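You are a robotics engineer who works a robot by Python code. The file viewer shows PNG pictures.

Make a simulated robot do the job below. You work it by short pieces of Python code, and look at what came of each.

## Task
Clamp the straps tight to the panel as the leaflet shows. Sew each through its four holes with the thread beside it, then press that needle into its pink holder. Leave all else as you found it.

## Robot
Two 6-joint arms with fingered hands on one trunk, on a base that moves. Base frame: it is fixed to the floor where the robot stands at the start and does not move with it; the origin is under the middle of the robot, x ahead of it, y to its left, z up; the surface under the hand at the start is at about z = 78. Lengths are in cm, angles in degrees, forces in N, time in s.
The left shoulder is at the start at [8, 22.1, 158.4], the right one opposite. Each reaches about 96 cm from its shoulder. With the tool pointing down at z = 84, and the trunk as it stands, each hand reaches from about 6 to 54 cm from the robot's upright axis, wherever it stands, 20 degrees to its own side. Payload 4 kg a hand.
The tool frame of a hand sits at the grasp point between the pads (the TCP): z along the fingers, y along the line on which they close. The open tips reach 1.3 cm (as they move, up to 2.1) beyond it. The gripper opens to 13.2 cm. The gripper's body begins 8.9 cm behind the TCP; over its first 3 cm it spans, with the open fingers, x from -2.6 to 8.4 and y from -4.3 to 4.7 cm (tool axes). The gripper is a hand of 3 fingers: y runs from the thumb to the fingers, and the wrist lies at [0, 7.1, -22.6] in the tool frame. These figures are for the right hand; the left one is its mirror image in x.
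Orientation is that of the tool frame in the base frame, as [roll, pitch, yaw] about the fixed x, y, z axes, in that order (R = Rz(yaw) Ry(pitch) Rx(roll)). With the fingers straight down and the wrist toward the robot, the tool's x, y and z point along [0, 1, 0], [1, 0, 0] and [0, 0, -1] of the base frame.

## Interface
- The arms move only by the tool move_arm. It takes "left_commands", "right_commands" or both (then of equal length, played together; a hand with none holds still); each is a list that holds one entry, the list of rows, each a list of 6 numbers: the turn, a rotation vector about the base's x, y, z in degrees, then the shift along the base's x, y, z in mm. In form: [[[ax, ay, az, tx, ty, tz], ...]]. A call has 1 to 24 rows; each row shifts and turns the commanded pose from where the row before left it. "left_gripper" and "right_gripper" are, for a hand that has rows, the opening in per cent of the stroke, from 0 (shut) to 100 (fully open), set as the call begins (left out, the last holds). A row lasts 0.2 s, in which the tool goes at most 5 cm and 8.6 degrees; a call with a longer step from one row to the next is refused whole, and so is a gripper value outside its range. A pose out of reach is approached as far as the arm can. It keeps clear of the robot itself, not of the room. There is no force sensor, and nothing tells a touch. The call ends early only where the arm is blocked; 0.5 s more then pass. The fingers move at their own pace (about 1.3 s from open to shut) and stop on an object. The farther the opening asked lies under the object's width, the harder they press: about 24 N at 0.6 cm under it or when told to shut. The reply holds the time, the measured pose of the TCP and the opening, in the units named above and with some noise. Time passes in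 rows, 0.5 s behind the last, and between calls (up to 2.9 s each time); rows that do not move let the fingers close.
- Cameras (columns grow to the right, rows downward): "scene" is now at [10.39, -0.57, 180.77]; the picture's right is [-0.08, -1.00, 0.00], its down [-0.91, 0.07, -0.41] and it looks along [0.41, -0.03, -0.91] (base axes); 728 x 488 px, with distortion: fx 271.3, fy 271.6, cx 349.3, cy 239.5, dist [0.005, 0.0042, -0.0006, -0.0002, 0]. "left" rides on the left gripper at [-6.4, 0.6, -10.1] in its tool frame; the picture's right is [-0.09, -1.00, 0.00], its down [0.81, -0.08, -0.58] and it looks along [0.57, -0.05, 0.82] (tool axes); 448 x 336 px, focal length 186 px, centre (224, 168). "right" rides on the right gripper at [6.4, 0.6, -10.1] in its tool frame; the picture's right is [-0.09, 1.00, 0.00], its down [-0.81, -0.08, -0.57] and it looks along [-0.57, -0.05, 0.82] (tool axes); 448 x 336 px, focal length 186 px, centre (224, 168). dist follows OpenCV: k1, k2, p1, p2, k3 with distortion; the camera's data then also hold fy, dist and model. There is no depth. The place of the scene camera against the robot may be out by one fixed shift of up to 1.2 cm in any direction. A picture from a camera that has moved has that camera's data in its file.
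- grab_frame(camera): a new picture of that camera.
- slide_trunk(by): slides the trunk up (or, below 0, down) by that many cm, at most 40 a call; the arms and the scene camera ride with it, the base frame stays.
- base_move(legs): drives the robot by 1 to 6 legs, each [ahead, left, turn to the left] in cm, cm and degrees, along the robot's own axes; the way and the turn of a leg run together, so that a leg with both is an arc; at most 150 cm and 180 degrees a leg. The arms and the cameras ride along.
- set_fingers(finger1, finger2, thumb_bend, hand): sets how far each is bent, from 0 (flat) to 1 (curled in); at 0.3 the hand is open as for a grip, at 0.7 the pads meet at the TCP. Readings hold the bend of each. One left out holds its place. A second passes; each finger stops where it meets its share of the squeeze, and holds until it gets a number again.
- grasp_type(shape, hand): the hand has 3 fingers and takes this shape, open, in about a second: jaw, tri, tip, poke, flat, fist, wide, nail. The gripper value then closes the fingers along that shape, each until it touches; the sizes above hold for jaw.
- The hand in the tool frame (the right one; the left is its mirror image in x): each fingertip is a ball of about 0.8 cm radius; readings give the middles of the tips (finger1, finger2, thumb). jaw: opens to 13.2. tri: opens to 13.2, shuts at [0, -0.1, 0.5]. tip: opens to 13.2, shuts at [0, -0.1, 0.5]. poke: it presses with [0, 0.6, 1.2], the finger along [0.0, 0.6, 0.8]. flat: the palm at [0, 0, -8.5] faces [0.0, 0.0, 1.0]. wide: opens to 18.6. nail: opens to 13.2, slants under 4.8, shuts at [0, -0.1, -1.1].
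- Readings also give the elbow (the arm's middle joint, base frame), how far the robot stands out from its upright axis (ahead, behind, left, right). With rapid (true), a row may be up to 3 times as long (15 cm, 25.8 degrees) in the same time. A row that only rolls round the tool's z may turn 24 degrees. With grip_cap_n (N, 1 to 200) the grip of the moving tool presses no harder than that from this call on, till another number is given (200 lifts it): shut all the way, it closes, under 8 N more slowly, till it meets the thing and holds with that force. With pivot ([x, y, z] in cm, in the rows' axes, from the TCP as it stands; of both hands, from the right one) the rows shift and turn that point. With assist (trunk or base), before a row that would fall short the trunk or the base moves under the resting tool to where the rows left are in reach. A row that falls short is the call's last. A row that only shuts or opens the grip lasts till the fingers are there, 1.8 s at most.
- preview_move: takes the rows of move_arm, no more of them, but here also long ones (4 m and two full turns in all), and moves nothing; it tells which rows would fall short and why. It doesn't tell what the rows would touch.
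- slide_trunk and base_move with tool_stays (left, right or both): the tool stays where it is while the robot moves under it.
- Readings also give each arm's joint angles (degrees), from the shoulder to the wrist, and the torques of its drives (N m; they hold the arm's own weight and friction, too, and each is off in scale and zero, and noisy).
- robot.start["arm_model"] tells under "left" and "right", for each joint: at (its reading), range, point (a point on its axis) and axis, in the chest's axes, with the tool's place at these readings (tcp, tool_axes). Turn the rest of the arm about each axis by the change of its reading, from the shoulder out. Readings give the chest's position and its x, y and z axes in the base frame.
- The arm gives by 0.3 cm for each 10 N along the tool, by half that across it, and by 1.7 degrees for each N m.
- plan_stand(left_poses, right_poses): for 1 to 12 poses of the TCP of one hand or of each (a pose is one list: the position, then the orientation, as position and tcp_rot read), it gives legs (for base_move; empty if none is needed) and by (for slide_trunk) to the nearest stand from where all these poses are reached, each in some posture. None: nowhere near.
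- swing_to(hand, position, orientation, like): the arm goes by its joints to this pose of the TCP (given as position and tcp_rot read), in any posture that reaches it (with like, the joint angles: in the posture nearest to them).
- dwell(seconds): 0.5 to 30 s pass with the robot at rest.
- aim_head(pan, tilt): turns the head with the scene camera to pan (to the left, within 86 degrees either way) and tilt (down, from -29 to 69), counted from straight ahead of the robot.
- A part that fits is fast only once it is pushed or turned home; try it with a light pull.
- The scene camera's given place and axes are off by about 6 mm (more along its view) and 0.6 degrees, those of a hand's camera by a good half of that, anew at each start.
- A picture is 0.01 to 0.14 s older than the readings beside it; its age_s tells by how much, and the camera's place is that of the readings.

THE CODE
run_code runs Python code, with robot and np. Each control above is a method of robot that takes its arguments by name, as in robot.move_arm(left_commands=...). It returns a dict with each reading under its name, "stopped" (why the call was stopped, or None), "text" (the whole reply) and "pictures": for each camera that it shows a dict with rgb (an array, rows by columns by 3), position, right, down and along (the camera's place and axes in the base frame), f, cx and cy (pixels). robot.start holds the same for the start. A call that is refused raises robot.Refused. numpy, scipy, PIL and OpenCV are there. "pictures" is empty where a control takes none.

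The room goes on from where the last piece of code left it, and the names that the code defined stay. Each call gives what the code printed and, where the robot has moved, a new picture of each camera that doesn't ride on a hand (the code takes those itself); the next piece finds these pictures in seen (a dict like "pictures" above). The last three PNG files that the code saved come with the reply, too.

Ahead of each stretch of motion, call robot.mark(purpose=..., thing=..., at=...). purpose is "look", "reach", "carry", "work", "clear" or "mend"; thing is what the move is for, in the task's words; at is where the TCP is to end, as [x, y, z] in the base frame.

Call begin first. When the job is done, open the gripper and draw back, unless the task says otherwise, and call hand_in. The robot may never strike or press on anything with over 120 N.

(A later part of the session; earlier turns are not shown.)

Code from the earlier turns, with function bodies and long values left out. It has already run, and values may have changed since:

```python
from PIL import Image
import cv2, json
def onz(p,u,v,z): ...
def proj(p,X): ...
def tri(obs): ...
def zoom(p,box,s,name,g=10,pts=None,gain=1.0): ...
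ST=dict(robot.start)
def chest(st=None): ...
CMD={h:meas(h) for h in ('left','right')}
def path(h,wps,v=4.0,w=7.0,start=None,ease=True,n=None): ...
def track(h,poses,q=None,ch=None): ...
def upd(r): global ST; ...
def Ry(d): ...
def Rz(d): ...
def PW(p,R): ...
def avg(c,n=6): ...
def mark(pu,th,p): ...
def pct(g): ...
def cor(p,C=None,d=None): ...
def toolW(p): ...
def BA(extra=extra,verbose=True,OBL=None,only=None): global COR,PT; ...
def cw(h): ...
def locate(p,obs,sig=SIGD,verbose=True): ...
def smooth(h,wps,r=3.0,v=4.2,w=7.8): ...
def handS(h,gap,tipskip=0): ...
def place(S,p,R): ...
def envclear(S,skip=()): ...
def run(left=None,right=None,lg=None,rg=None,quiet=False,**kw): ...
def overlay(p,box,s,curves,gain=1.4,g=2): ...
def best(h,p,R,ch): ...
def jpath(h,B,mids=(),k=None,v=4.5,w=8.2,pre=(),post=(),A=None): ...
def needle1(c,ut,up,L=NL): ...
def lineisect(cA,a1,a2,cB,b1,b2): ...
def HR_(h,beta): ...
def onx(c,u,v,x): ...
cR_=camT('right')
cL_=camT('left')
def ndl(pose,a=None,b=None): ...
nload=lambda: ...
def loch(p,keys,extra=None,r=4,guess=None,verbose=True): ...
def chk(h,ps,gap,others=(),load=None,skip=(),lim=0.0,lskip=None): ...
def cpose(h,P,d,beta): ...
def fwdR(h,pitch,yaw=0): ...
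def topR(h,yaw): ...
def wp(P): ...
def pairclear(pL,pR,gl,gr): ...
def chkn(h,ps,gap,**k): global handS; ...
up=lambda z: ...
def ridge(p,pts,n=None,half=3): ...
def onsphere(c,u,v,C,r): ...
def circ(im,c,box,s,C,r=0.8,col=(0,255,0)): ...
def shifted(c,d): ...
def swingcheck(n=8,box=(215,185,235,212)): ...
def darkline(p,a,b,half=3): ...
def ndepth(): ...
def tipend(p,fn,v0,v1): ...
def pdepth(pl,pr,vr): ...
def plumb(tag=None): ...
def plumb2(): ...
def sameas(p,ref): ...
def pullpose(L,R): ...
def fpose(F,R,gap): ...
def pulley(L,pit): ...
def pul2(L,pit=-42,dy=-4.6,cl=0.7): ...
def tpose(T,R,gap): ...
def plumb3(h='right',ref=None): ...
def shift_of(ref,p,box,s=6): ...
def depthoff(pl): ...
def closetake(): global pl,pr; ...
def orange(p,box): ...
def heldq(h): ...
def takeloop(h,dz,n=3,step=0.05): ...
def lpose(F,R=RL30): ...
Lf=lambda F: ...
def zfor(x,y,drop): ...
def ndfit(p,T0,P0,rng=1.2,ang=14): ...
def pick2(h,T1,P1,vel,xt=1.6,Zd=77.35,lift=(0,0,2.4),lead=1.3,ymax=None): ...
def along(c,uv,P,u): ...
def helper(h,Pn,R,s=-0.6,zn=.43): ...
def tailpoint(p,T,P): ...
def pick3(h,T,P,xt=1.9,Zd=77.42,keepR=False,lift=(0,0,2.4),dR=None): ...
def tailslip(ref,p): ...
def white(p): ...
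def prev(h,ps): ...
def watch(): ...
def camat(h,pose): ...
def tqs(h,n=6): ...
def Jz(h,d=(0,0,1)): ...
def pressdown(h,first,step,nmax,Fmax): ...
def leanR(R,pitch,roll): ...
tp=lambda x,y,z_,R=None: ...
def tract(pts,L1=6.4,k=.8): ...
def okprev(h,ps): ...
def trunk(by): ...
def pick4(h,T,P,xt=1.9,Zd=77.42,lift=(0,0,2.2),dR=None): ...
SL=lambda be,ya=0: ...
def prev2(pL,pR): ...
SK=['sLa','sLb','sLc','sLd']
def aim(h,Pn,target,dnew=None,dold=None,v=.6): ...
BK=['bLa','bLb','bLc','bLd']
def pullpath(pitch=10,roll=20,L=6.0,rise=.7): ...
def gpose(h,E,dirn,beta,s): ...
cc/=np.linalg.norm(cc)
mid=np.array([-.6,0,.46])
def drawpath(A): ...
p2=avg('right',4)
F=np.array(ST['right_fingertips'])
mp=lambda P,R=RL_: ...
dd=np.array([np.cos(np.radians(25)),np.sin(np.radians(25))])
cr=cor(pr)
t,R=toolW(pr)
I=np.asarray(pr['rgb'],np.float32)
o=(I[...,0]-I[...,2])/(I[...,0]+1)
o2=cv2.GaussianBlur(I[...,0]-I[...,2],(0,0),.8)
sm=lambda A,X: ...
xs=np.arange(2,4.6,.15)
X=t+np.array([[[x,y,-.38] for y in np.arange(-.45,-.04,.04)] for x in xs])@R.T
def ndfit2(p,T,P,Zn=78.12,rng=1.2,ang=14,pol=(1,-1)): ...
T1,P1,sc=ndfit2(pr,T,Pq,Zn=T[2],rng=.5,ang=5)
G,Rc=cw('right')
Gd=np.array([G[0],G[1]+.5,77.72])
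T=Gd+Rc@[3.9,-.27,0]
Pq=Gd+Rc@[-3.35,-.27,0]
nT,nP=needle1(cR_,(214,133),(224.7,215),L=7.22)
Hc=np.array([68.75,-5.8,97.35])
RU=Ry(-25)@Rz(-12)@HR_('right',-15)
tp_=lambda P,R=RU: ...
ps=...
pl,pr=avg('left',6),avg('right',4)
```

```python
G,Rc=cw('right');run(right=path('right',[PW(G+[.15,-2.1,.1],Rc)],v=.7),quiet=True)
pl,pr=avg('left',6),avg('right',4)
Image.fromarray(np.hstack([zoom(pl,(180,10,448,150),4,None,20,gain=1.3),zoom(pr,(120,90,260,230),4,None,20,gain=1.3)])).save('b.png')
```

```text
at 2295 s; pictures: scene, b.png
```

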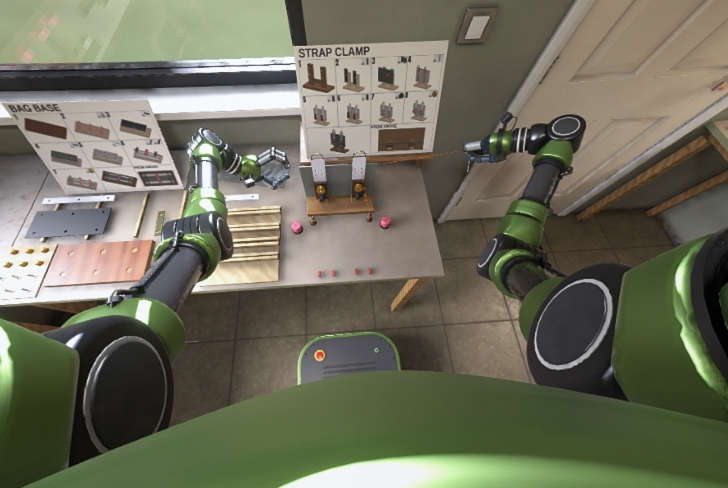

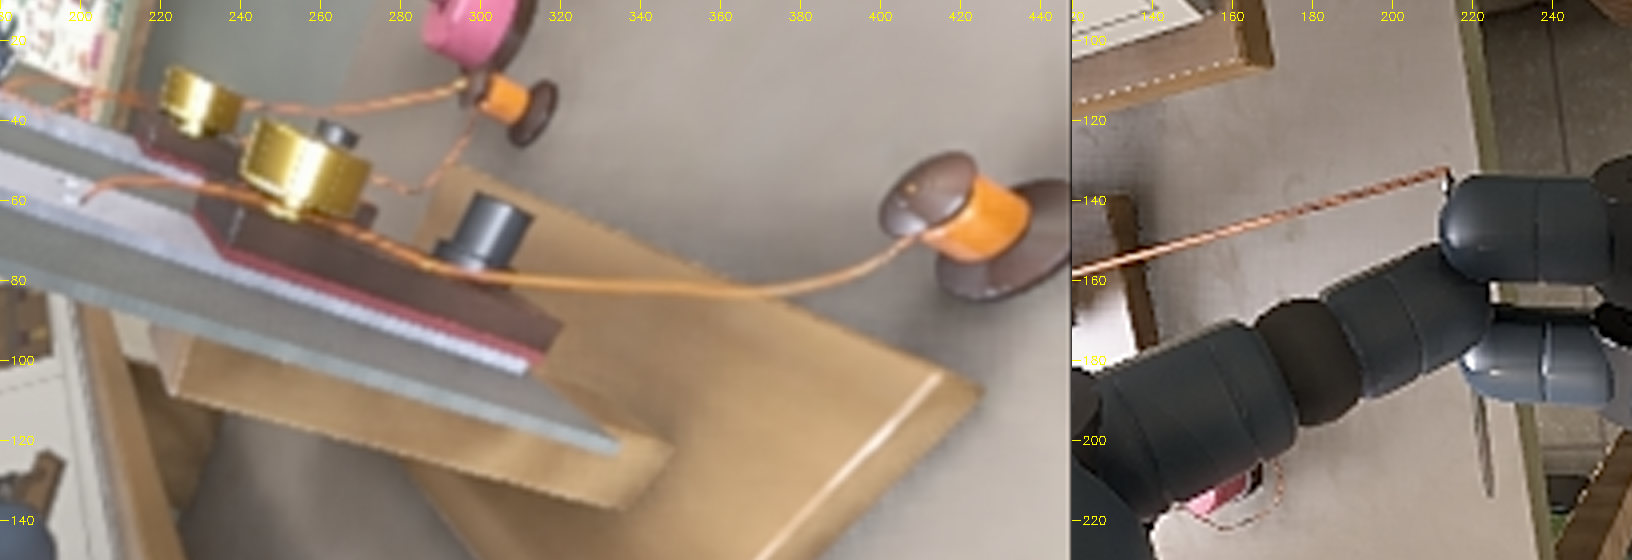

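```python
nT=np.array([1.85,-.25,-.42]);nP=np.array([-5.36,-.27,-.48])
Hd=np.array(PT['bLd']);dB=[-1,-.06,0]
Gpre=cpose('right',(69.9,Hd[1],Hd[2]),dB,-30);Gfin=cpose('right',(65.6,Hd[1]-.25,Hd[2]),dB,-30);print(Gpre[0],best('right',*Gpre,chest())[:36],Gfin[0])
G,Rc=cw('right')
pR=path('right',[PW(G+[.1,-1.2,.05],Rc)],v=.6);CM=CMD['right'];CMD['right']=pR[-1]
pR+=smooth('right',[((74.5,-35,101),Ry(-12)@HR_('right',-20)),((76,-14,99.5),Ry(-4)@Gpre[1]),Gpre],r=4,v=3.6);CMD['right']=CM
print(chkn('right',pR,0,load=nload()))
for pos,R_ in (((65.3,-5,101.5),Rz(5)@HR_('left',30)),((65.3,-3.5,102),Rz(0)@HR_('left',35)),((66,-2,103.5),Rz(-5)@HR_('left',30)),((68,-1.5,105),Rz(0)@HR_('left',30))):
    G=(np.array(pos,float),R_);print(pos,best('left',*G,chest())[:34],'%.2f %s'%envclear(place(handS('left',2),*G)),pairclear([PW(*G)],[PW(*Gpre),PW(*Gfin)],2,0),camat('left',G)['position'].round(1),proj(camat('left',G),np.array([PT[k] for k in BK])).round(0).tolist())
```

```text
[75.26 -7.14 96.89] [-8, 45, 43, 70, -84, 90] m31 | [-8, [70.96 -7.39 96.89]
right 19 rows env (np.float64(1.04), 'leaf', array([75.3, -7.1, 96.9])) other 9.0 load (np.float64(1.03), 'stripL', array([75.3, -7.1, 96.9])) margin 10 err 0.01
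True
(65.3, -5, 101.5) [2, 23, 90, 71, -96, 111] m19 | [2 0.97 panelJ [6.7, 3.1] [ 71.3   1.  110.2] [[219.0, 96.0], [241.0, 97.0], [207.0, 89.0], [228.0, 90.0]]
(65.3, -3.5, 102) [5, 25, 84, 78, -100, 107] m14 | [ 0.82 panelJ [7.4, 3.6] [ 71.8   2.7 110.2] [[226.0, 91.0], [246.0, 90.0], [213.0, 85.0], [231.0, 85.0]]
(66, -2, 103.5) [5, 30, 82, 75, -107, 107] m8 | [5 0.60 panelJ [7.2, 3.8] [ 73.    2.8 112.2] [[233.0, 92.0], [252.0, 89.0], [222.0, 86.0], [240.0, 84.0]]
(68, -1.5, 105) [6, 31, 82, 74, -103, 110] m11 | [ 0.58 strapL [6.2, 3.1] [ 74.5   3.9 113.7] [[229.0, 113.0], [244.0, 111.0], [219.0, 107.0], [234.0, 106.0]]
at 2295 s; pictures: none, as the robot has not moved
```

```python
GLw=(np.array([65.3,-5,101.5]),Rz(5)@HR_('left',30))
pL=jpath('left',GLw,mids=[(.3,np.array([66,6.5,99.])),(.7,np.array([62.5,1,102.5]))],k=0)
print(len(pL),len(pR));pc=pairclear(pL,pR,2,0);print(min(pc),envclear(place(handS('left',13),*cw('left'))))
assert chk('left',pL,2.5) and min(pc)>2 and okprev('left',pL) and okprev('right',pR)
mark('carry','left needle to the back of the lower inner hole',Gpre[0])
upd(robot.grasp_type(shape='jaw',hand='left'))
run(left=pL,right=pR,lg=pct(2.0),grip_cap_n=5)
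pl,pr=avg('left',10),avg('right',10)
Image.fromarray(np.hstack([zoom(pl,(150,20,310,160),6,None,10,gain=1.3),zoom(pr,(160,120,300,260),6,None,10,gain=1.3)])).save('b.png')
for p in (pl,pr): print(proj(cor(p),np.array([PT[k] for k in BK])).round(1).tolist())
```

```text
23 19
6.7 (np.float64(3.4610300209231157), 'panelJ')
left 23 rows env (np.float64(0.99), 'panelJ', array([ 65.3,  -5. , 101.5])) other 9.0 load (9, '') margin 1 err 0.00
Traceback (most recent call last):
  File "code810", line 4, in <module>
    assert chk('left',pL,2.5) and min(pc)>2 and okprev('left',pL) and okprev('right',pR)
           ^^^^^^^^^^^^^^^^^^^^^^^^^^^^^^^^^^^^^^^^^^^^^^^^^^^^^^^^^^^^^^^^^^^^^^^^^^^^^
AssertionError
at 2295 s; pictures: none, as the robot has not moved
```

```python
pL=smooth('left',[((67,5,98),SL(85,20)),((62,3,100),fwdR('left',80,-50)),((62.5,-2,102.5),fwdR('left',45,-25)),GLw],r=3,v=3.5,w=8)
print(len(pL),track('left',pL)[0][::4].round(0));pc=pairclear(pL,pR,2,0);print(min(pc))
assert chk('left',pL,2.5) and min(pc)>2 and okprev('left',pL) and okprev('right',pR)
mark('carry','left needle to the back of the lower inner hole',Gpre[0])
upd(robot.grasp_type(shape='jaw',hand='left'))
run(left=pL,right=pR,lg=pct(2.0),grip_cap_n=5)
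pl,pr=avg('left',10),avg('right',10)
Image.fromarray(np.hstack([zoom(pl,(150,20,310,160),6,None,10,gain=1.3),zoom(pr,(160,120,300,260),6,None,10,gain=1.3)])).save('b.png')
for p in (pl,pr): print(proj(cor(p),np.array([PT[k] for k in BK])).round(1).tolist())
```

```text
26 [[  14.   35.   51.   39.  -99.  -91.]
 [  18.   17.   79.   51. -104.  -65.]
 [  19.   13.   82.   63. -112.  -34.]
 [  18.    8.   91.   77. -111.    3.]
 [  10.    3.  110.   69.  -99.   45.]
 [   2.   12.  108.   61.  -99.   84.]
 [   2.   22.   92.   70.  -96.  109.]]
6.7
left 26 rows env (np.float64(0.99), 'panelJ', array([ 65.3,  -5. , 101.5])) other 9.0 load (9, '') margin 2 err 0.01
prev ok
prev ok
t 2304.5
left W [ 65.38  -5.24 101.54] err [ 0.08 -0.24  0.04] rot err [ 0.21 -0.01 -0.05] gap 2.25 q [  2.   22.2  90.7  70.4 -95.8 112. ]
right W [75.22 -7.14 96.99] err [-0.04  0.01  0.1 ] rot err [-0.07  0.04  0.09] gap 0.02 q [ -8.4  44.1  46.1  69.7 -84.3  91.6]
[[215.3, 96.4], [237.9, 97.7], [203.9, 89.6], [225.2, 91.1]]
[[196.1, 228.5], [214.3, 237.9], [208.3, 213.4], [225.7, 221.4]]
at 2304 s; pictures: scene, b.png
```

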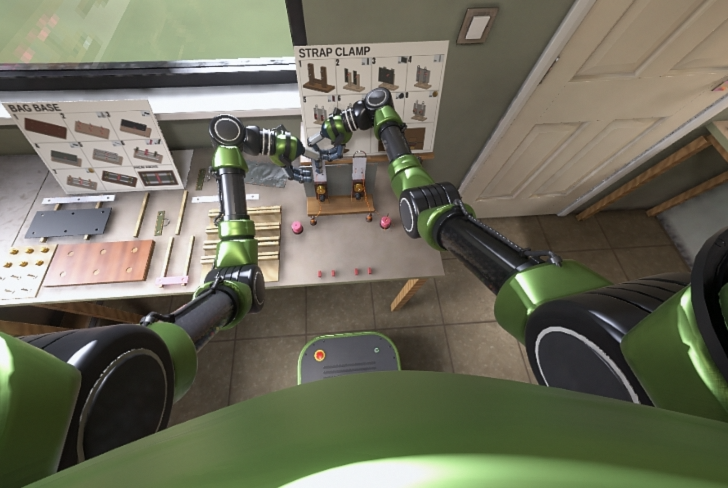

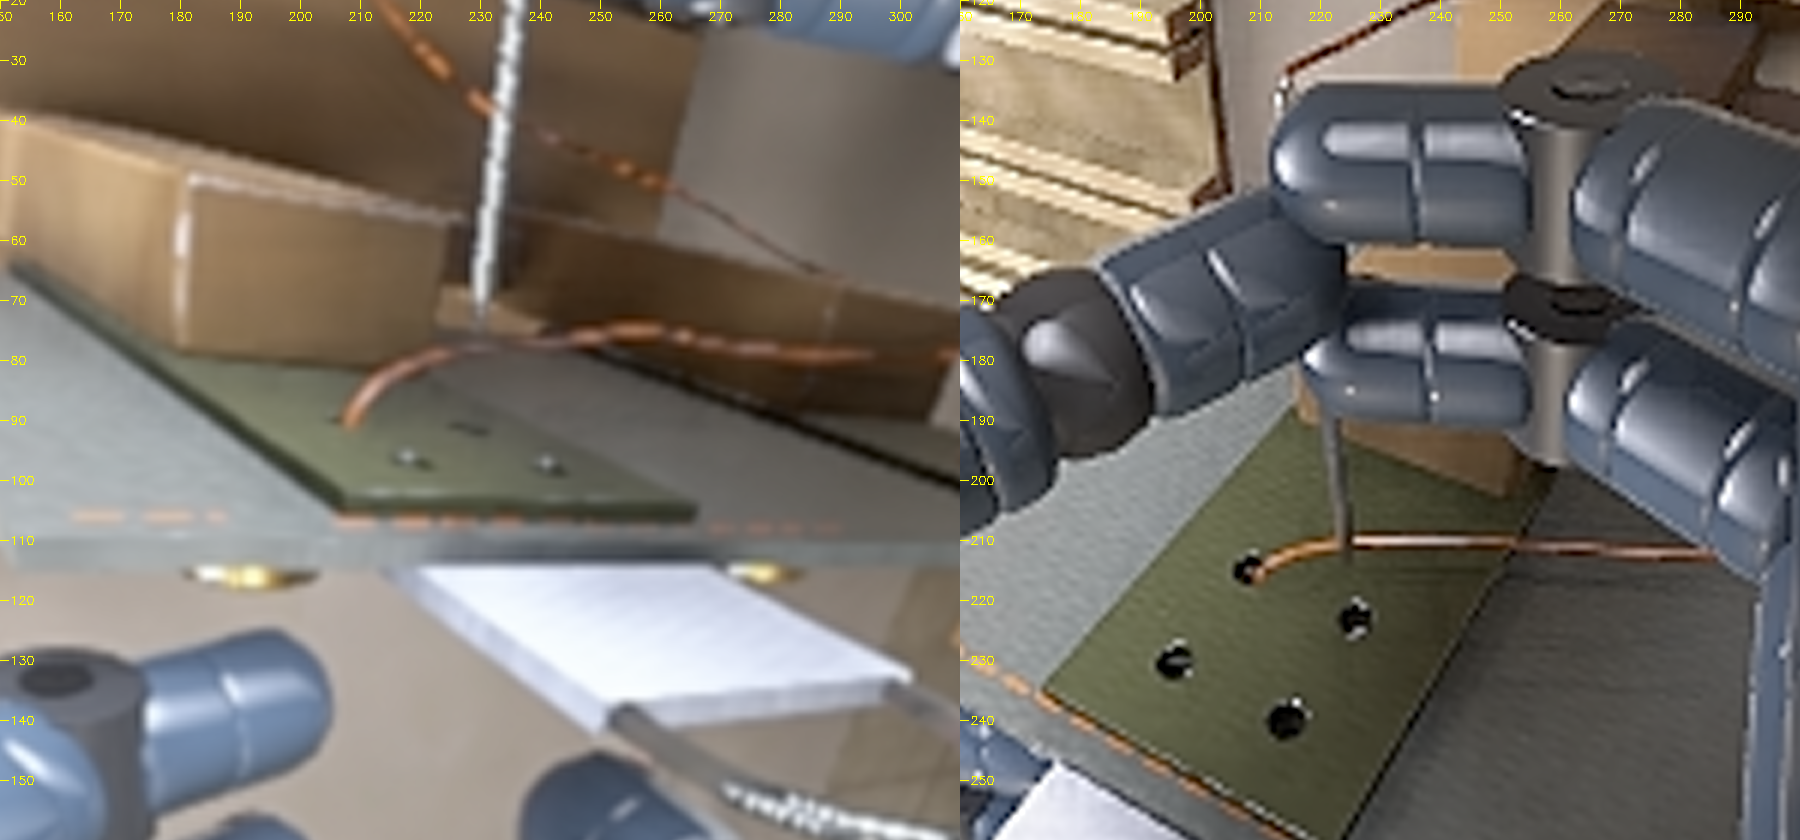

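```python
pl['d']=np.zeros(6);pr['d']=np.zeros(6)
locate(pl,{'bLa':(218,96.6),'bLb':(241,97.7),'bLd':(228.3,91.5),'bLc':(206.5,90.2)})
locate(pr,{'bLa':(195.7,230.3),'bLb':(214.4,239.8),'bLc':(208.2,215),'bLd':(225.8,223)});cl,cr=cor(pl),cor(pr)
Pn,e=tri([(cl,230.2,73.8),(cr,224.6,214.3)]);print(Pn,e);t,R=toolW(pr);print(R.T@(Pn-t))
Lp,u=lineisect(cl,(235.6,20),(230.2,73.8),cr,(214,132),(224.6,214.3));print(Lp+u*(68.73-68.3)/u[0],u,PT['bLd'],R@(nP-nT)/7.21)
```

```text
locate [-0.01  0.16 -0.1   0.07  0.01  0.02] res px [ 0.3  0.1 -0.4  0.3 -0.6 -0.1  0.1 -0.4]
locate [ 0.06  0.05 -0.1  -0.02 -0.04 -0.03] res px [ 0.3 -0.2 -0.2 -0.1  0.1 -0.1 -0.1  0. ]
[69.94 -7.42 97.44] [[0.3, 0.4], [-0.1, -0.4]]
[-5.35 -0.28 -0.52]
[68.73 -7.5  97.44] [ 1.    0.08 -0.02] [68.73 -7.46 97.4 ] [-1.   -0.06  0.  ]
at 2304 s; pictures: none, as the robot has not moved
```

```python
p0,R0=cw('right');mark('work','left needle through the lower inner hole',p0+[-4.3,-.3,0])
run(right=path('right',[PW(p0+[-.88,-.04,-.02],R0)],v=.35),quiet=True)
pl,pr=avg('left',8),avg('right',8)
Image.fromarray(np.hstack([zoom(pl,(200,60,255,105),16,None,5,gain=1.3),zoom(pr,(195,195,240,240),16,None,5,gain=1.3)])).save('b.png')
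```

```text
at 2306 s; pictures: scene, b.png
```

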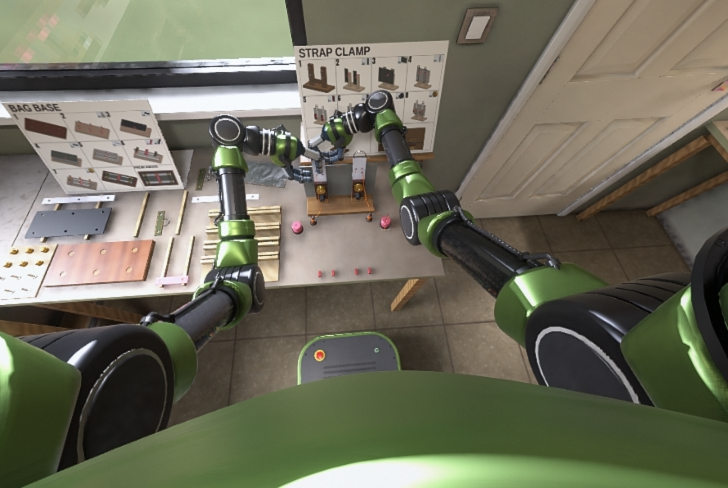

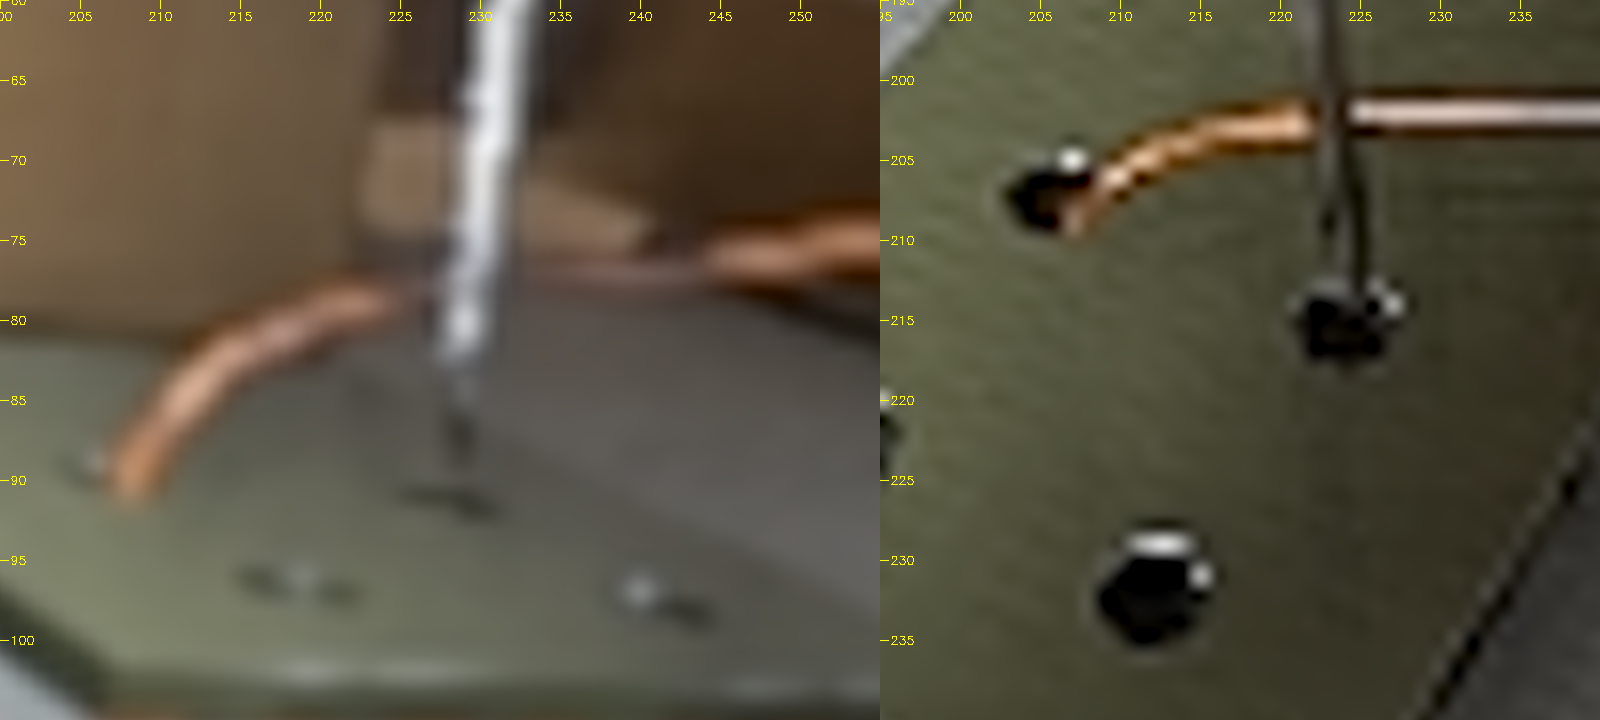

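```python
def tailpix(p,box):
    """end of the orange thread nearest the fingers, own camera"""
    I=np.asarray(p['rgb'],np.float32);o=cv2.GaussianBlur(I[...,0]-I[...,2],(0,0),.7);x0,y0,x1,y1=box;w=o[y0:y1,x0:x1]-np.median(o[y0:y1,x0:x1]);return y0+np.where(w.max(1)>max(20,.4*w.max()))[0].max()
v0=tailpix(pr,(210,112,218,140))
p0,R0=cw('right');run(right=path('right',[PW(p0+[-1.25,-.1,0],R0)],v=.3),quiet=True)
p1=avg('right',4);v1=tailpix(p1,(210,112,218,140));print(v0,v1,toolW(p1)[0],ST['right_fingertips'])
if v0-v1<=2:
    p0,R0=cw('right');dx=70.92-toolW(p1)[0][0];ps=path('right',[PW(p0+[dx,.06*dx,0],R0)],v=.45);print(chkn('right',ps,0));run(right=ps)
pl,pr=avg('left',6),avg('right',6);print(tailpix(pr,(210,112,218,140)),ST['right_fingertips'])
Image.fromarray(np.hstack([zoom(p1,(190,115,260,235),6.5,None,10,gain=1.3),zoom(pr,(190,115,260,235),6.5,None,10,gain=1.3),zoom(pl,(170,40,290,160),6.5,None,10,gain=1.3)])).save('b.png')
```

```text
131 131 [73.03 -7.32 96.88] [[1.26, 0.38, -1.18], [-1.16, 0.43, -1.12], [0.02, -0.65, -1.34]]
right 6 rows env (np.float64(0.3), 'stripL', array([71. , -7.4, 96.9])) other 9.0 load (9, '') margin 29 err 0.01
True
t 2308.7
right W [70.96 -7.34 96.94] err [-0.06  0.07  0.07] rot err [-0.07  0.11 -0.05] gap 0.02 q [ -8.7  34.5  63.2  69.1 -86.5  98.7]
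139 [[1.26, 0.38, -1.18], [-1.16, 0.43, -1.12], [0.02, -0.65, -1.34]]
at 2309 s; pictures: scene, b.png
```

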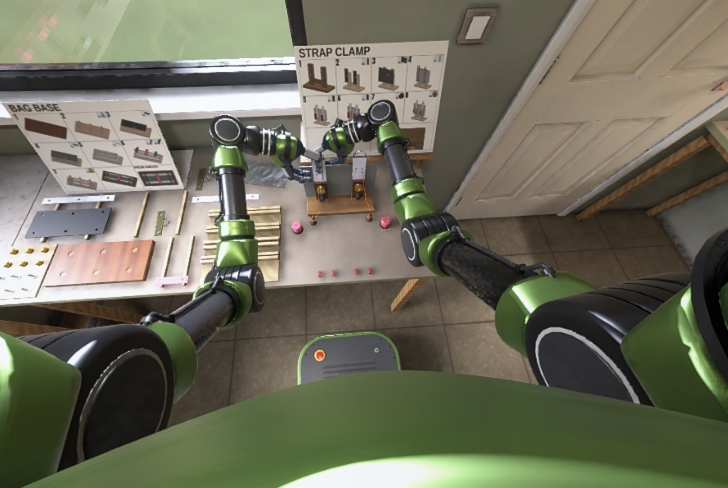

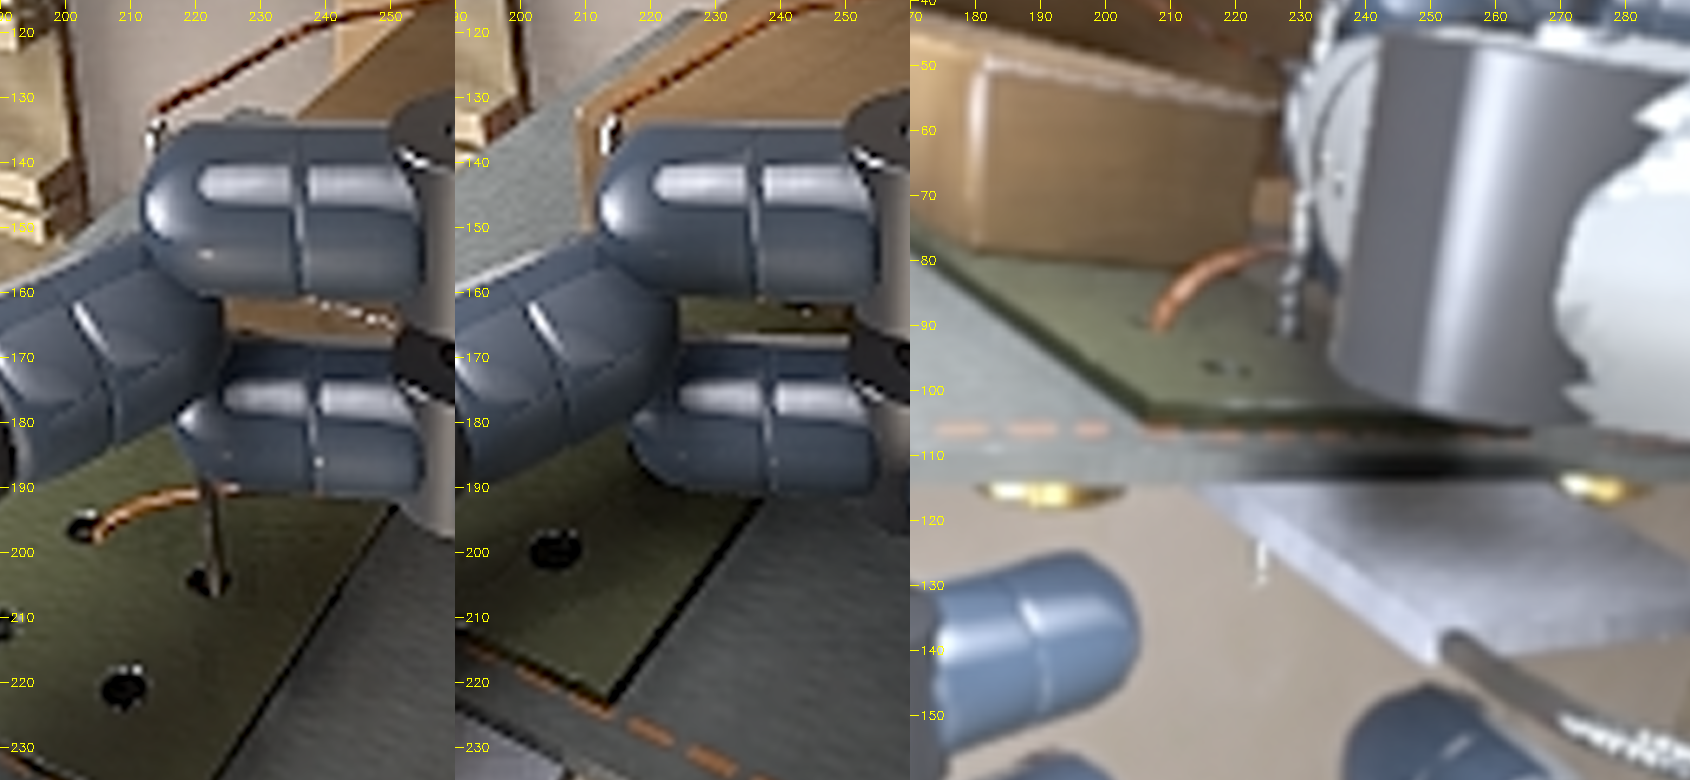

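```python
loch(pr,['bLa'],r=4);pr['d']=np.zeros(6);a,b=ndl(toolW(pr));print(a,b,onx(cor(pl),224,130.3,b[0]))
uN=(b-a)/np.linalg.norm(b-a);res=[]
for ya in range(15,50,5):
    for be in (0,10,20,30,40):
        for pi in (0,8,16,24,32):
            R=Rz(ya)@HR_('left',be);R=Ry(-pi)@R
            off=np.degrees(np.arcsin(uN@R@cc))
            if abs(off)>9: continue
            for X in np.arange(67.0,66.2,-.05):
                Q=a+uN*(X-a[0])/uN[0];p=Q-R@mid
                if min(envclear(place(handS('left',g),p,R))[0] for g in (1.3,0))>.08: res.append((X,off,ya,be,pi,p,R));break
res.sort(key=lambda r:-r[0]+.004*r[4])
for r in res[:9]: print(np.round(r[:5],2),best('left',r[5],r[6],chest())[:36],pairclear([PW(r[5],r[6])],[CMD['right']],1.3,0))
```

```text
locate [-0.02  0.1   0.19  0.01  0.02 -0.01] res px [-0.4  0.2]
[72.8  -7.23 97.44] [65.6  -7.65 97.46] [65.6  -7.81 97.68]
[66.55 -7.98 40.   10.   16.  ] [-14, 8, 107, 30, -61, 136] m36 | [- [1.7]
[66.55 -6.81 45.   20.   16.  ] [-12, 3, 108, 38, -49, 131] m38 | [- [1.8]
[66.5 -7.7 45.  30.   8. ] [-8, 3, 107, 49, -49, 127] m40 | [-8 [1.9]
[66.55 -5.89 40.    0.   32.  ] [-19, 4, 110, 18, -51, 135] m36 | [- [1.6]
[66.55 -6.29 45.   10.   32.  ] [-16, -1, 110, 30, -39, 128] m37 | [ [1.7]
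[66.5  -5.58 40.    0.   24.  ] [-18, 9, 108, 18, -61, 139] m32 | [- [1.6]
[66.5  -4.78 45.   10.   24.  ] [-16, 3, 110, 26, -49, 136] m36 | [- [1.7]
[66.4  -7.52 45.   40.    0.  ] [-6, 2, 105, 59, -48, 124] m41 | [-6 [2.1]
[66.45 -1.66 45.    0.   32.  ] [-20, 4, 110, 14, -48, 142] m30 | [- [1.6]
at 2309 s; pictures: none, as the robot has not moved
```

```python
RHf=Ry(-16)@Rz(44)@HR_('left',20)
Q=np.array([66.5,-7.68,97.48]);Gh=(Q-RHf@mid,RHf);print(Gh[0])
pL=smooth('left',[(Gh[0]-RHf[:,2]*2.2+[-.5,0,0],RHf),Gh],r=.8,v=1.0,w=7)
p0,R0=cw('right');pR=path('right',[PW(p0+[-.22,-.01,0],R0)],v=.1)
assert chk('left',pL,1.6) and prev2(pL,pR)
mark('reach','left needle (point) in front of the strap',Gh[0])
run(left=pL,right=pR,lg=pct(1.4),grip_cap_n=5)
pl,pr=avg('left',10),avg('right',4);cl=cor(pl);t,R=toolW(pl);a,b=ndl(toolW(pr));print(a,b,R.T@(Q-t))
Image.fromarray(overlay(pl,(160,80,300,220),6.5,[(proj(cl,np.array([PT[k] for k in SK])),(0,255,0)),(proj(cL_,np.array([mid])),(255,0,0)),(proj(cl,np.array([b,Q])),(0,0,255))],g=10)).save('b.png')
```

```text
[65.86 -7.98 97.75]
left 9 rows env (np.float64(0.14), 'strapL', array([65.9, -8. , 97.7])) other 9.0 load (9, '') margin 22 err 0.00
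prev2 True ['every row is in reach']
t 2311.4
left W [65.9  -8.07 97.69] err [ 0.04 -0.09 -0.06] rot err [0.16 0.31 0.02] gap 1.49 q [-11.9   2.9 109.2  37.9 -50.1 130.9]
right W [70.74 -7.54 96.86] err [-0.06 -0.12 -0.01] rot err [-0.02 -0.    0.04] gap 0.02 q [ -8.8  34.1  63.8  69.1 -86.6  99. ]
[72.58 -7.42 97.37] [65.39 -7.86 97.37] [-0.65  0.05  0.37]
at 2311 s; pictures: scene, b.png
```

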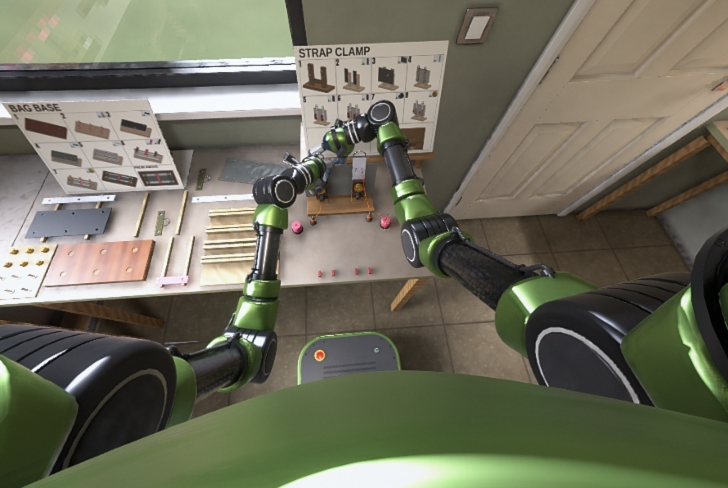

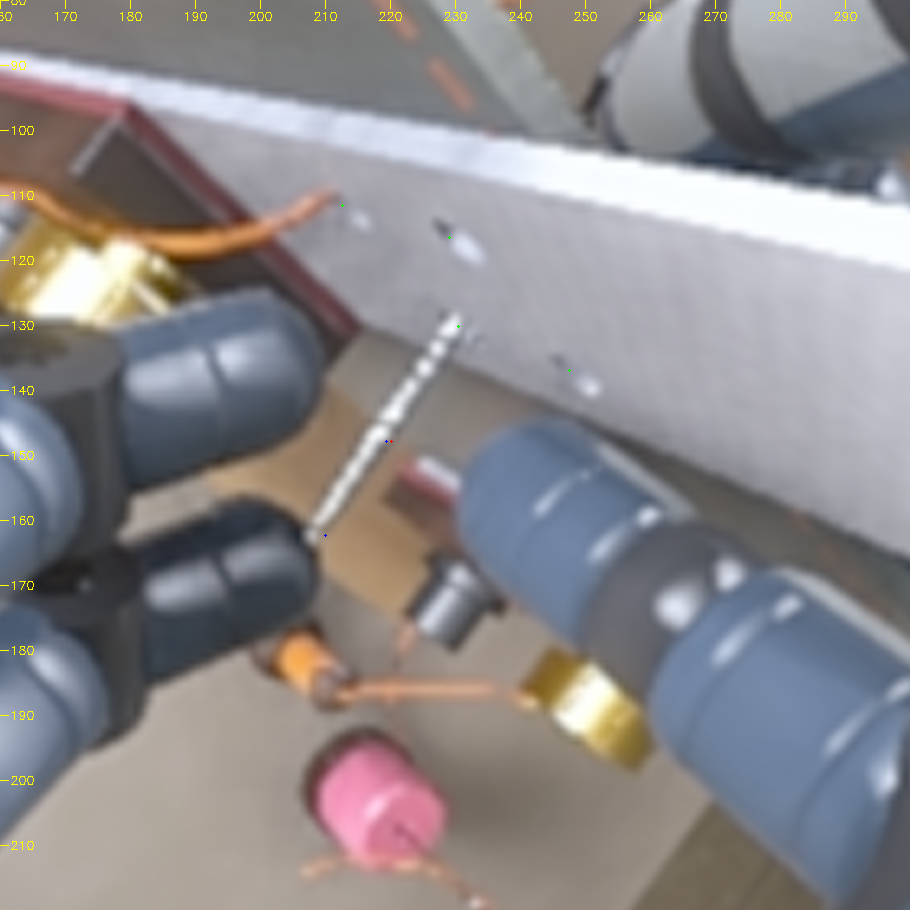

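```python
G,Rc=cw('left');G=G+Rc[:,1]*.07;uN=np.array([-1,-.06,0]);uN/=np.linalg.norm(uN)
xs=np.cumsum([0,0.15,0.4,0.7,0.9,1,1,1,1,1,1]);pL1=[PW(G+uN*x,Rc) for x in xs]
p0,R0=cw('right');pR1=[PW(p0+np.array([.35,-.45,1])*s,R0) for s in (0,0,0,.1,.5,1.2,2,2.7,3.2,3.5,3.6)]
CM=CMD['left'];CMD['left']=pL1[-1];RLd=Ry(-8)@Rz(44)@HR_('left',12);mq=lambda P,R=RLd:(np.array(P,float)-R@mid,R)
pL2=smooth('left',[mq((51,-9.5,94),Rc),mq((45,-12.5,85.5)),mq((46.5,-13,80.2))],r=4,v=2.2);ok=chk('left',pL2,0,lim=.2);CMD['left']=CM
print(ok,[round(float(np.linalg.norm(wp(x)[0]+wp(x)[1]@mid+[6,0,0]-[67.85,-7.7,97.4]))) for x in pL2])
print(chk('left',pL1,0.2,lim=0),chkn('right',pR1,2.2,lim=-.1),prev2(pL1,pR1),okprev('left',pL1[::3]+pL2))
```

```text
left 12 rows env (np.float64(0.95), 'table', array([ 45.9, -13.3,  80.6])) other 9.0 load (9, '') margin 13 err 0.00
True [5, 7, 9, 11, 13, 15, 17, 19, 21, 22, 23, 24]
left 11 rows env (np.float64(0.38), 'strapL', array([65.8, -8. , 97.7])) other 9.0 load (9, '') margin 26 err 0.01
right 11 rows env (np.float64(0.36), 'panelJ', array([70.8, -7.4, 96.9])) other 9.0 load (9, '') margin 26 err 0.01
prev2 True ['every row is in reach']
prev ok
True True True True
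at 2311 s; pictures: scene
```

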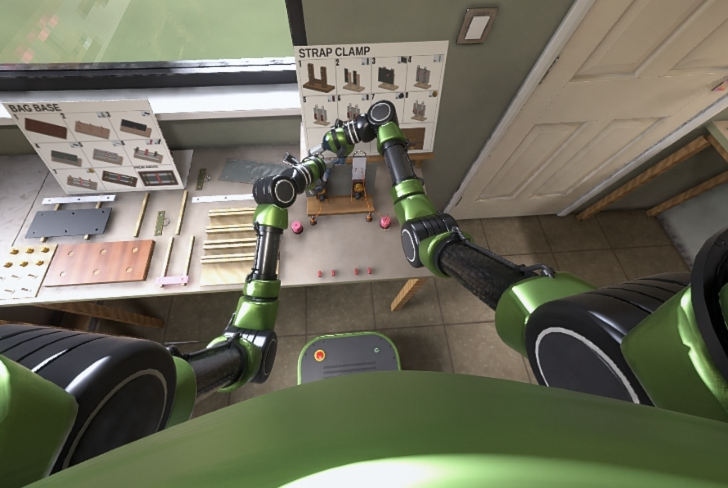

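```python
CM=CMD['left'];CMD['left']=pL1[-1]
pL2=smooth('left',[mq((51,-10,94),Rc),mq((44.5,-19.5,85.5)),mq((47.5,-20.5,80.2))],r=4,v=2.2);ok=chk('left',pL2,0,lim=.2);CMD['left']=CM;assert ok
mark('work','draw the left needle out in front',G+uN*xs[-1])
run(left=[PW(G,Rc)],quiet=True)
run(left=[PW(G+[0.01,0,0],Rc),PW(G,Rc)],lg=0,grip_cap_n=5,quiet=True);print(ST['left_fingertips']);p0_=avg('left',1)
run(left=pL1,right=pR1,rg=pct(2.2),grip_cap_n=5,quiet=True);F=np.array(ST['left_fingertips']);dd=np.linalg.norm(F[0]-F[2]);print(F,dd);p1=avg('left',1)
if dd>1.62:
    mark('carry','left needle: lay it on the bench to pick it up by its eye end',wp(pL2[-1])[0])
    run(left=pL2,grip_cap_n=5,quiet=True);print(ST['left_fingertips'])
p2=avg('left',3)
Image.fromarray(np.hstack([zoom(q,(160,10,330,210),3.6,None,20,gain=1.3) for q in (p0_,p1,p2)])).save('b.png')
```

```text
left 14 rows env (np.float64(0.95), 'table', array([ 46.9, -20.8,  80.6])) other 9.0 load (9, '') margin 0 err 1.97
Traceback (most recent call last):
  File "code818", line 2, in <module>
    pL2=smooth('left',[mq((51,-10,94),Rc),mq((44.5,-19.5,85.5)),mq((47.5,-20.5,80.2))],r=4,v=2.2);ok=chk('left',pL2,0,lim=.2);CMD['left']=CM;assert ok
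                                                                                                                                                    ^^
AssertionError
at 2311 s; pictures: none, as the robot has not moved
```

```python
for pi,ya,be in ((16,44,20),(16,44,30),(8,32,20),(16,36,20),(25,44,20)):
    R_=Ry(-pi)@Rz(ya)@HR_('left',be)
    print(pi,ya,be,[best('left',*mq(P,R_),chest())[:34] for P in ((45,-18,86),(47.5,-20,80.3))],'%.2f'%envclear(place(handS('left',1.5),*mq((47.5,-20,80.3),R_)))[0])
```

```text
16 44 20 ['[-47, -21, 112, 167, 19, 2] m-2', '[-46, -15, 97, -19, -11, -172] m0 '] 0.33
16 44 30 ['[-45, -24, 108, -18, -3, -173] m-1', '[-44, -17, 93, 1, 5, 167] m4'] 0.11
8 32 20 ['[-36, -18, 113, 30, -36, 139] m33 ', '[-37, -12, 99, 37, -28, 130] m41 |'] 0.63
16 36 20 ['[-42, -21, 112, 18, -22, 147] m25 ', '[-42, -15, 98, 29, -15, 136] m36 |'] 0.33
25 44 20 ['[-51, -23, 109, -55, -12, -142] m2', '[-49, -16, 94, -96, -9, -100] m50 '] 0.02
at 2311 s; pictures: none, as the robot has not moved
```

```python
RLd=Ry(-8)@Rz(32)@HR_('left',20);CM=CMD['left'];CMD['left']=pL1[-1]
pL2=smooth('left',[mq((51,-10,94),Ry(-13)@Rz(39)@HR_('left',20)),mq((44.5,-19.5,85.5),RLd),mq((47.5,-20.5,80.3),RLd)],r=4,v=2.2);ok=chk('left',pL2,0,lim=.2);CMD['left']=CM;assert ok and okprev('left',pL1[::2]+pL2)
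mark('work','draw the left needle out in front',G+uN*xs[-1])
run(left=[PW(G,Rc)],quiet=True)
run(left=[PW(G+[0.01,0,0],Rc),PW(G,Rc)],lg=0,grip_cap_n=5,quiet=True);print(ST['left_fingertips']);p0_=avg('left',1)
run(left=pL1,right=pR1,rg=pct(2.2),grip_cap_n=5,quiet=True);F=np.array(ST['left_fingertips']);dd=np.linalg.norm(F[0]-F[2]);print(F,dd);p1=avg('left',1)
if dd>1.62:
    mark('carry','left needle: lay it on the bench to pick it up by its eye end',wp(pL2[-1])[0])
    run(left=pL2,grip_cap_n=5,quiet=True);print(ST['left_fingertips'])
p2=avg('left',3)
Image.fromarray(np.hstack([zoom(q,(160,10,330,210),3.6,None,20,gain=1.3) for q in (p0_,p1,p2)])).save('b.png')
```

```text
left 14 rows env (np.float64(0.93), 'table', array([ 46.9, -20.7,  80.6])) other 9.0 load (9, '') margin 24 err 0.00
prev ok
[[-1.2, 0.68, 0.48], [1.14, 0.58, 0.47], [0.04, -0.39, 0.26]]
[[-1.2   0.5   0.44]
 [ 1.18  0.51  0.51]
 [ 0.   -0.29  0.28]] 1.4455794685869054
at 2317 s; pictures: scene, b.png
```

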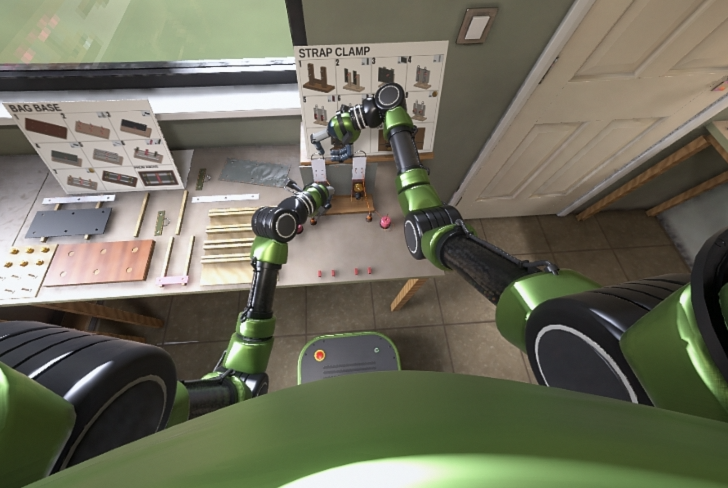

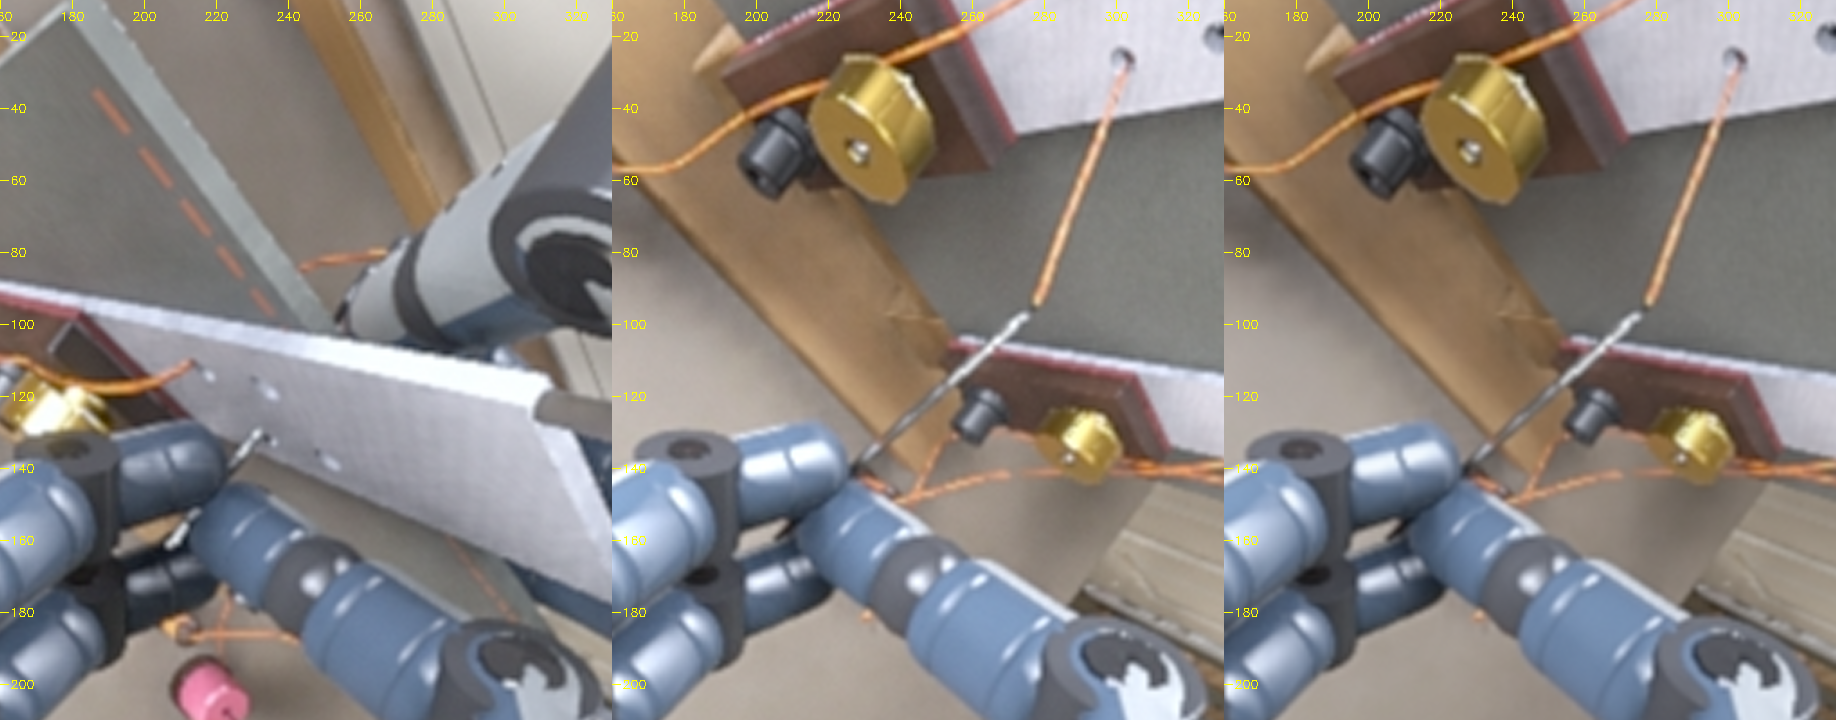

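```python
mark('carry','left needle: lay it on the bench to pick it up by its eye end',wp(pL2[-1])[0])
run(left=pL2,grip_cap_n=5,quiet=True);print(ST['left_fingertips'])
pl=avg('left',3);ps_=avg('scene',4)
Image.fromarray(zoom(pl,(100,0,400,230),4,None,20,gain=1.3)).save('b.png')
```

```text
[[-1.17, 0.58, 0.38], [1.19, 0.35, 0.42], [0.0, -0.29, 0.28]]
at 2320 s; pictures: scene, b.png
```

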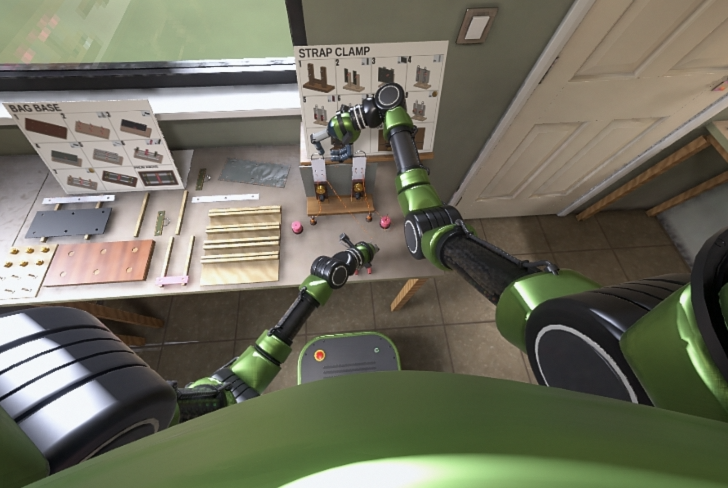

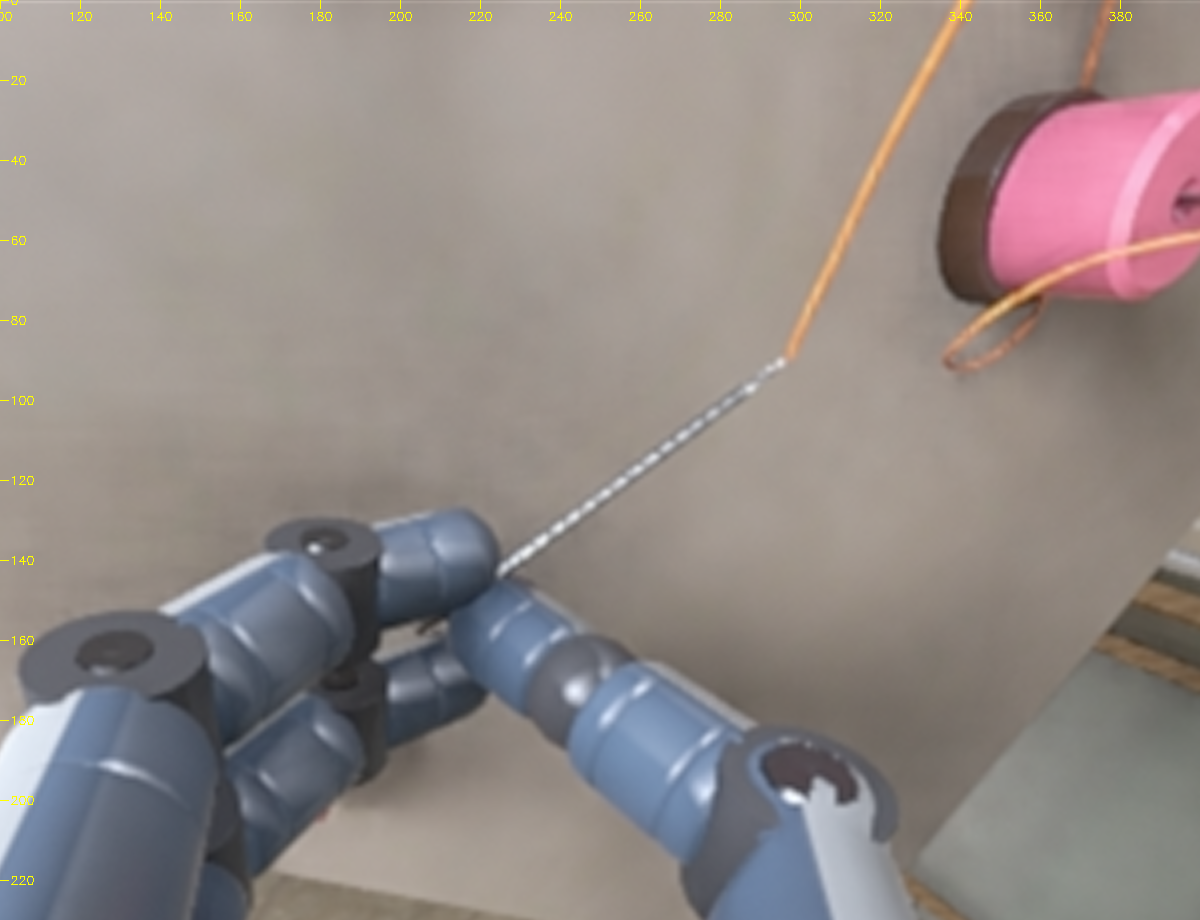

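```python
cl=cor(pl);t,R=toolW(pl);Pp=t+R@mid
for zz in (78.2,79.5,81,82.5): Q_=onz(cl,297,89.5,zz);print(Q_.round(1),np.linalg.norm(Q_-Pp).round(2))
G,Rc=cw('left');Gd=G+[2.4,2.2,-.65]
ps=path('left',[PW(Gd,Rc)],v=1.0);assert chk('left',ps,0,lim=.1)
run(left=ps,quiet=True);p0_=avg('left',1)
ps=[CMD['left']]*3+smooth('left',[(Gd+[.2,0,1.5],Rc),(np.array([53.5,-19.5,83]),topR('left',-5))],r=1,v=1.8);assert chk('left',ps,3,lim=.1)
mark('reach','left needle (eye end)',[54,-20,77.4])
run(left=ps,lg=pct(3),grip_cap_n=15,quiet=True)
upd(robot.grasp_type(shape='nail',hand='left'))
pl=avg('left',4);cl=cor(pl)
Image.fromarray(np.hstack([zoom(p0_,(150,20,350,240),4,None,20,gain=1.3),zoom(pl,(130,10,350,230),4,None,10,gain=1.3)])).save('b.png')
```

```text
[ 54.4 -25.2  78.2] 8.51
[ 53.8 -24.   79.5] 7.2
[ 53.1 -22.7  81. ] 6.04
[ 52.5 -21.3  82.5] 5.51
left 5 rows env (np.float64(0.28), 'table', array([ 49.3, -18.5,  80. ])) other 9.0 load (9, '') margin 41 err 0.00
left 11 rows env (np.float64(-0.33), 'table', array([ 49.3, -18.5,  80. ])) other 9.0 load (9, '') margin 35 err 0.01
Traceback (most recent call last):
  File "code822", line 6, in <module>
    ps=[CMD['left']]*3+smooth('left',[(Gd+[.2,0,1.5],Rc),(np.array([53.5,-19.5,83]),topR('left',-5))],r=1,v=1.8);assert chk('left',ps,3,lim=.1)
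                                                                                                                        ~~~^^^^^^^^^^^^^^^^^^^^
AssertionError
at 2322 s; pictures: scene
```

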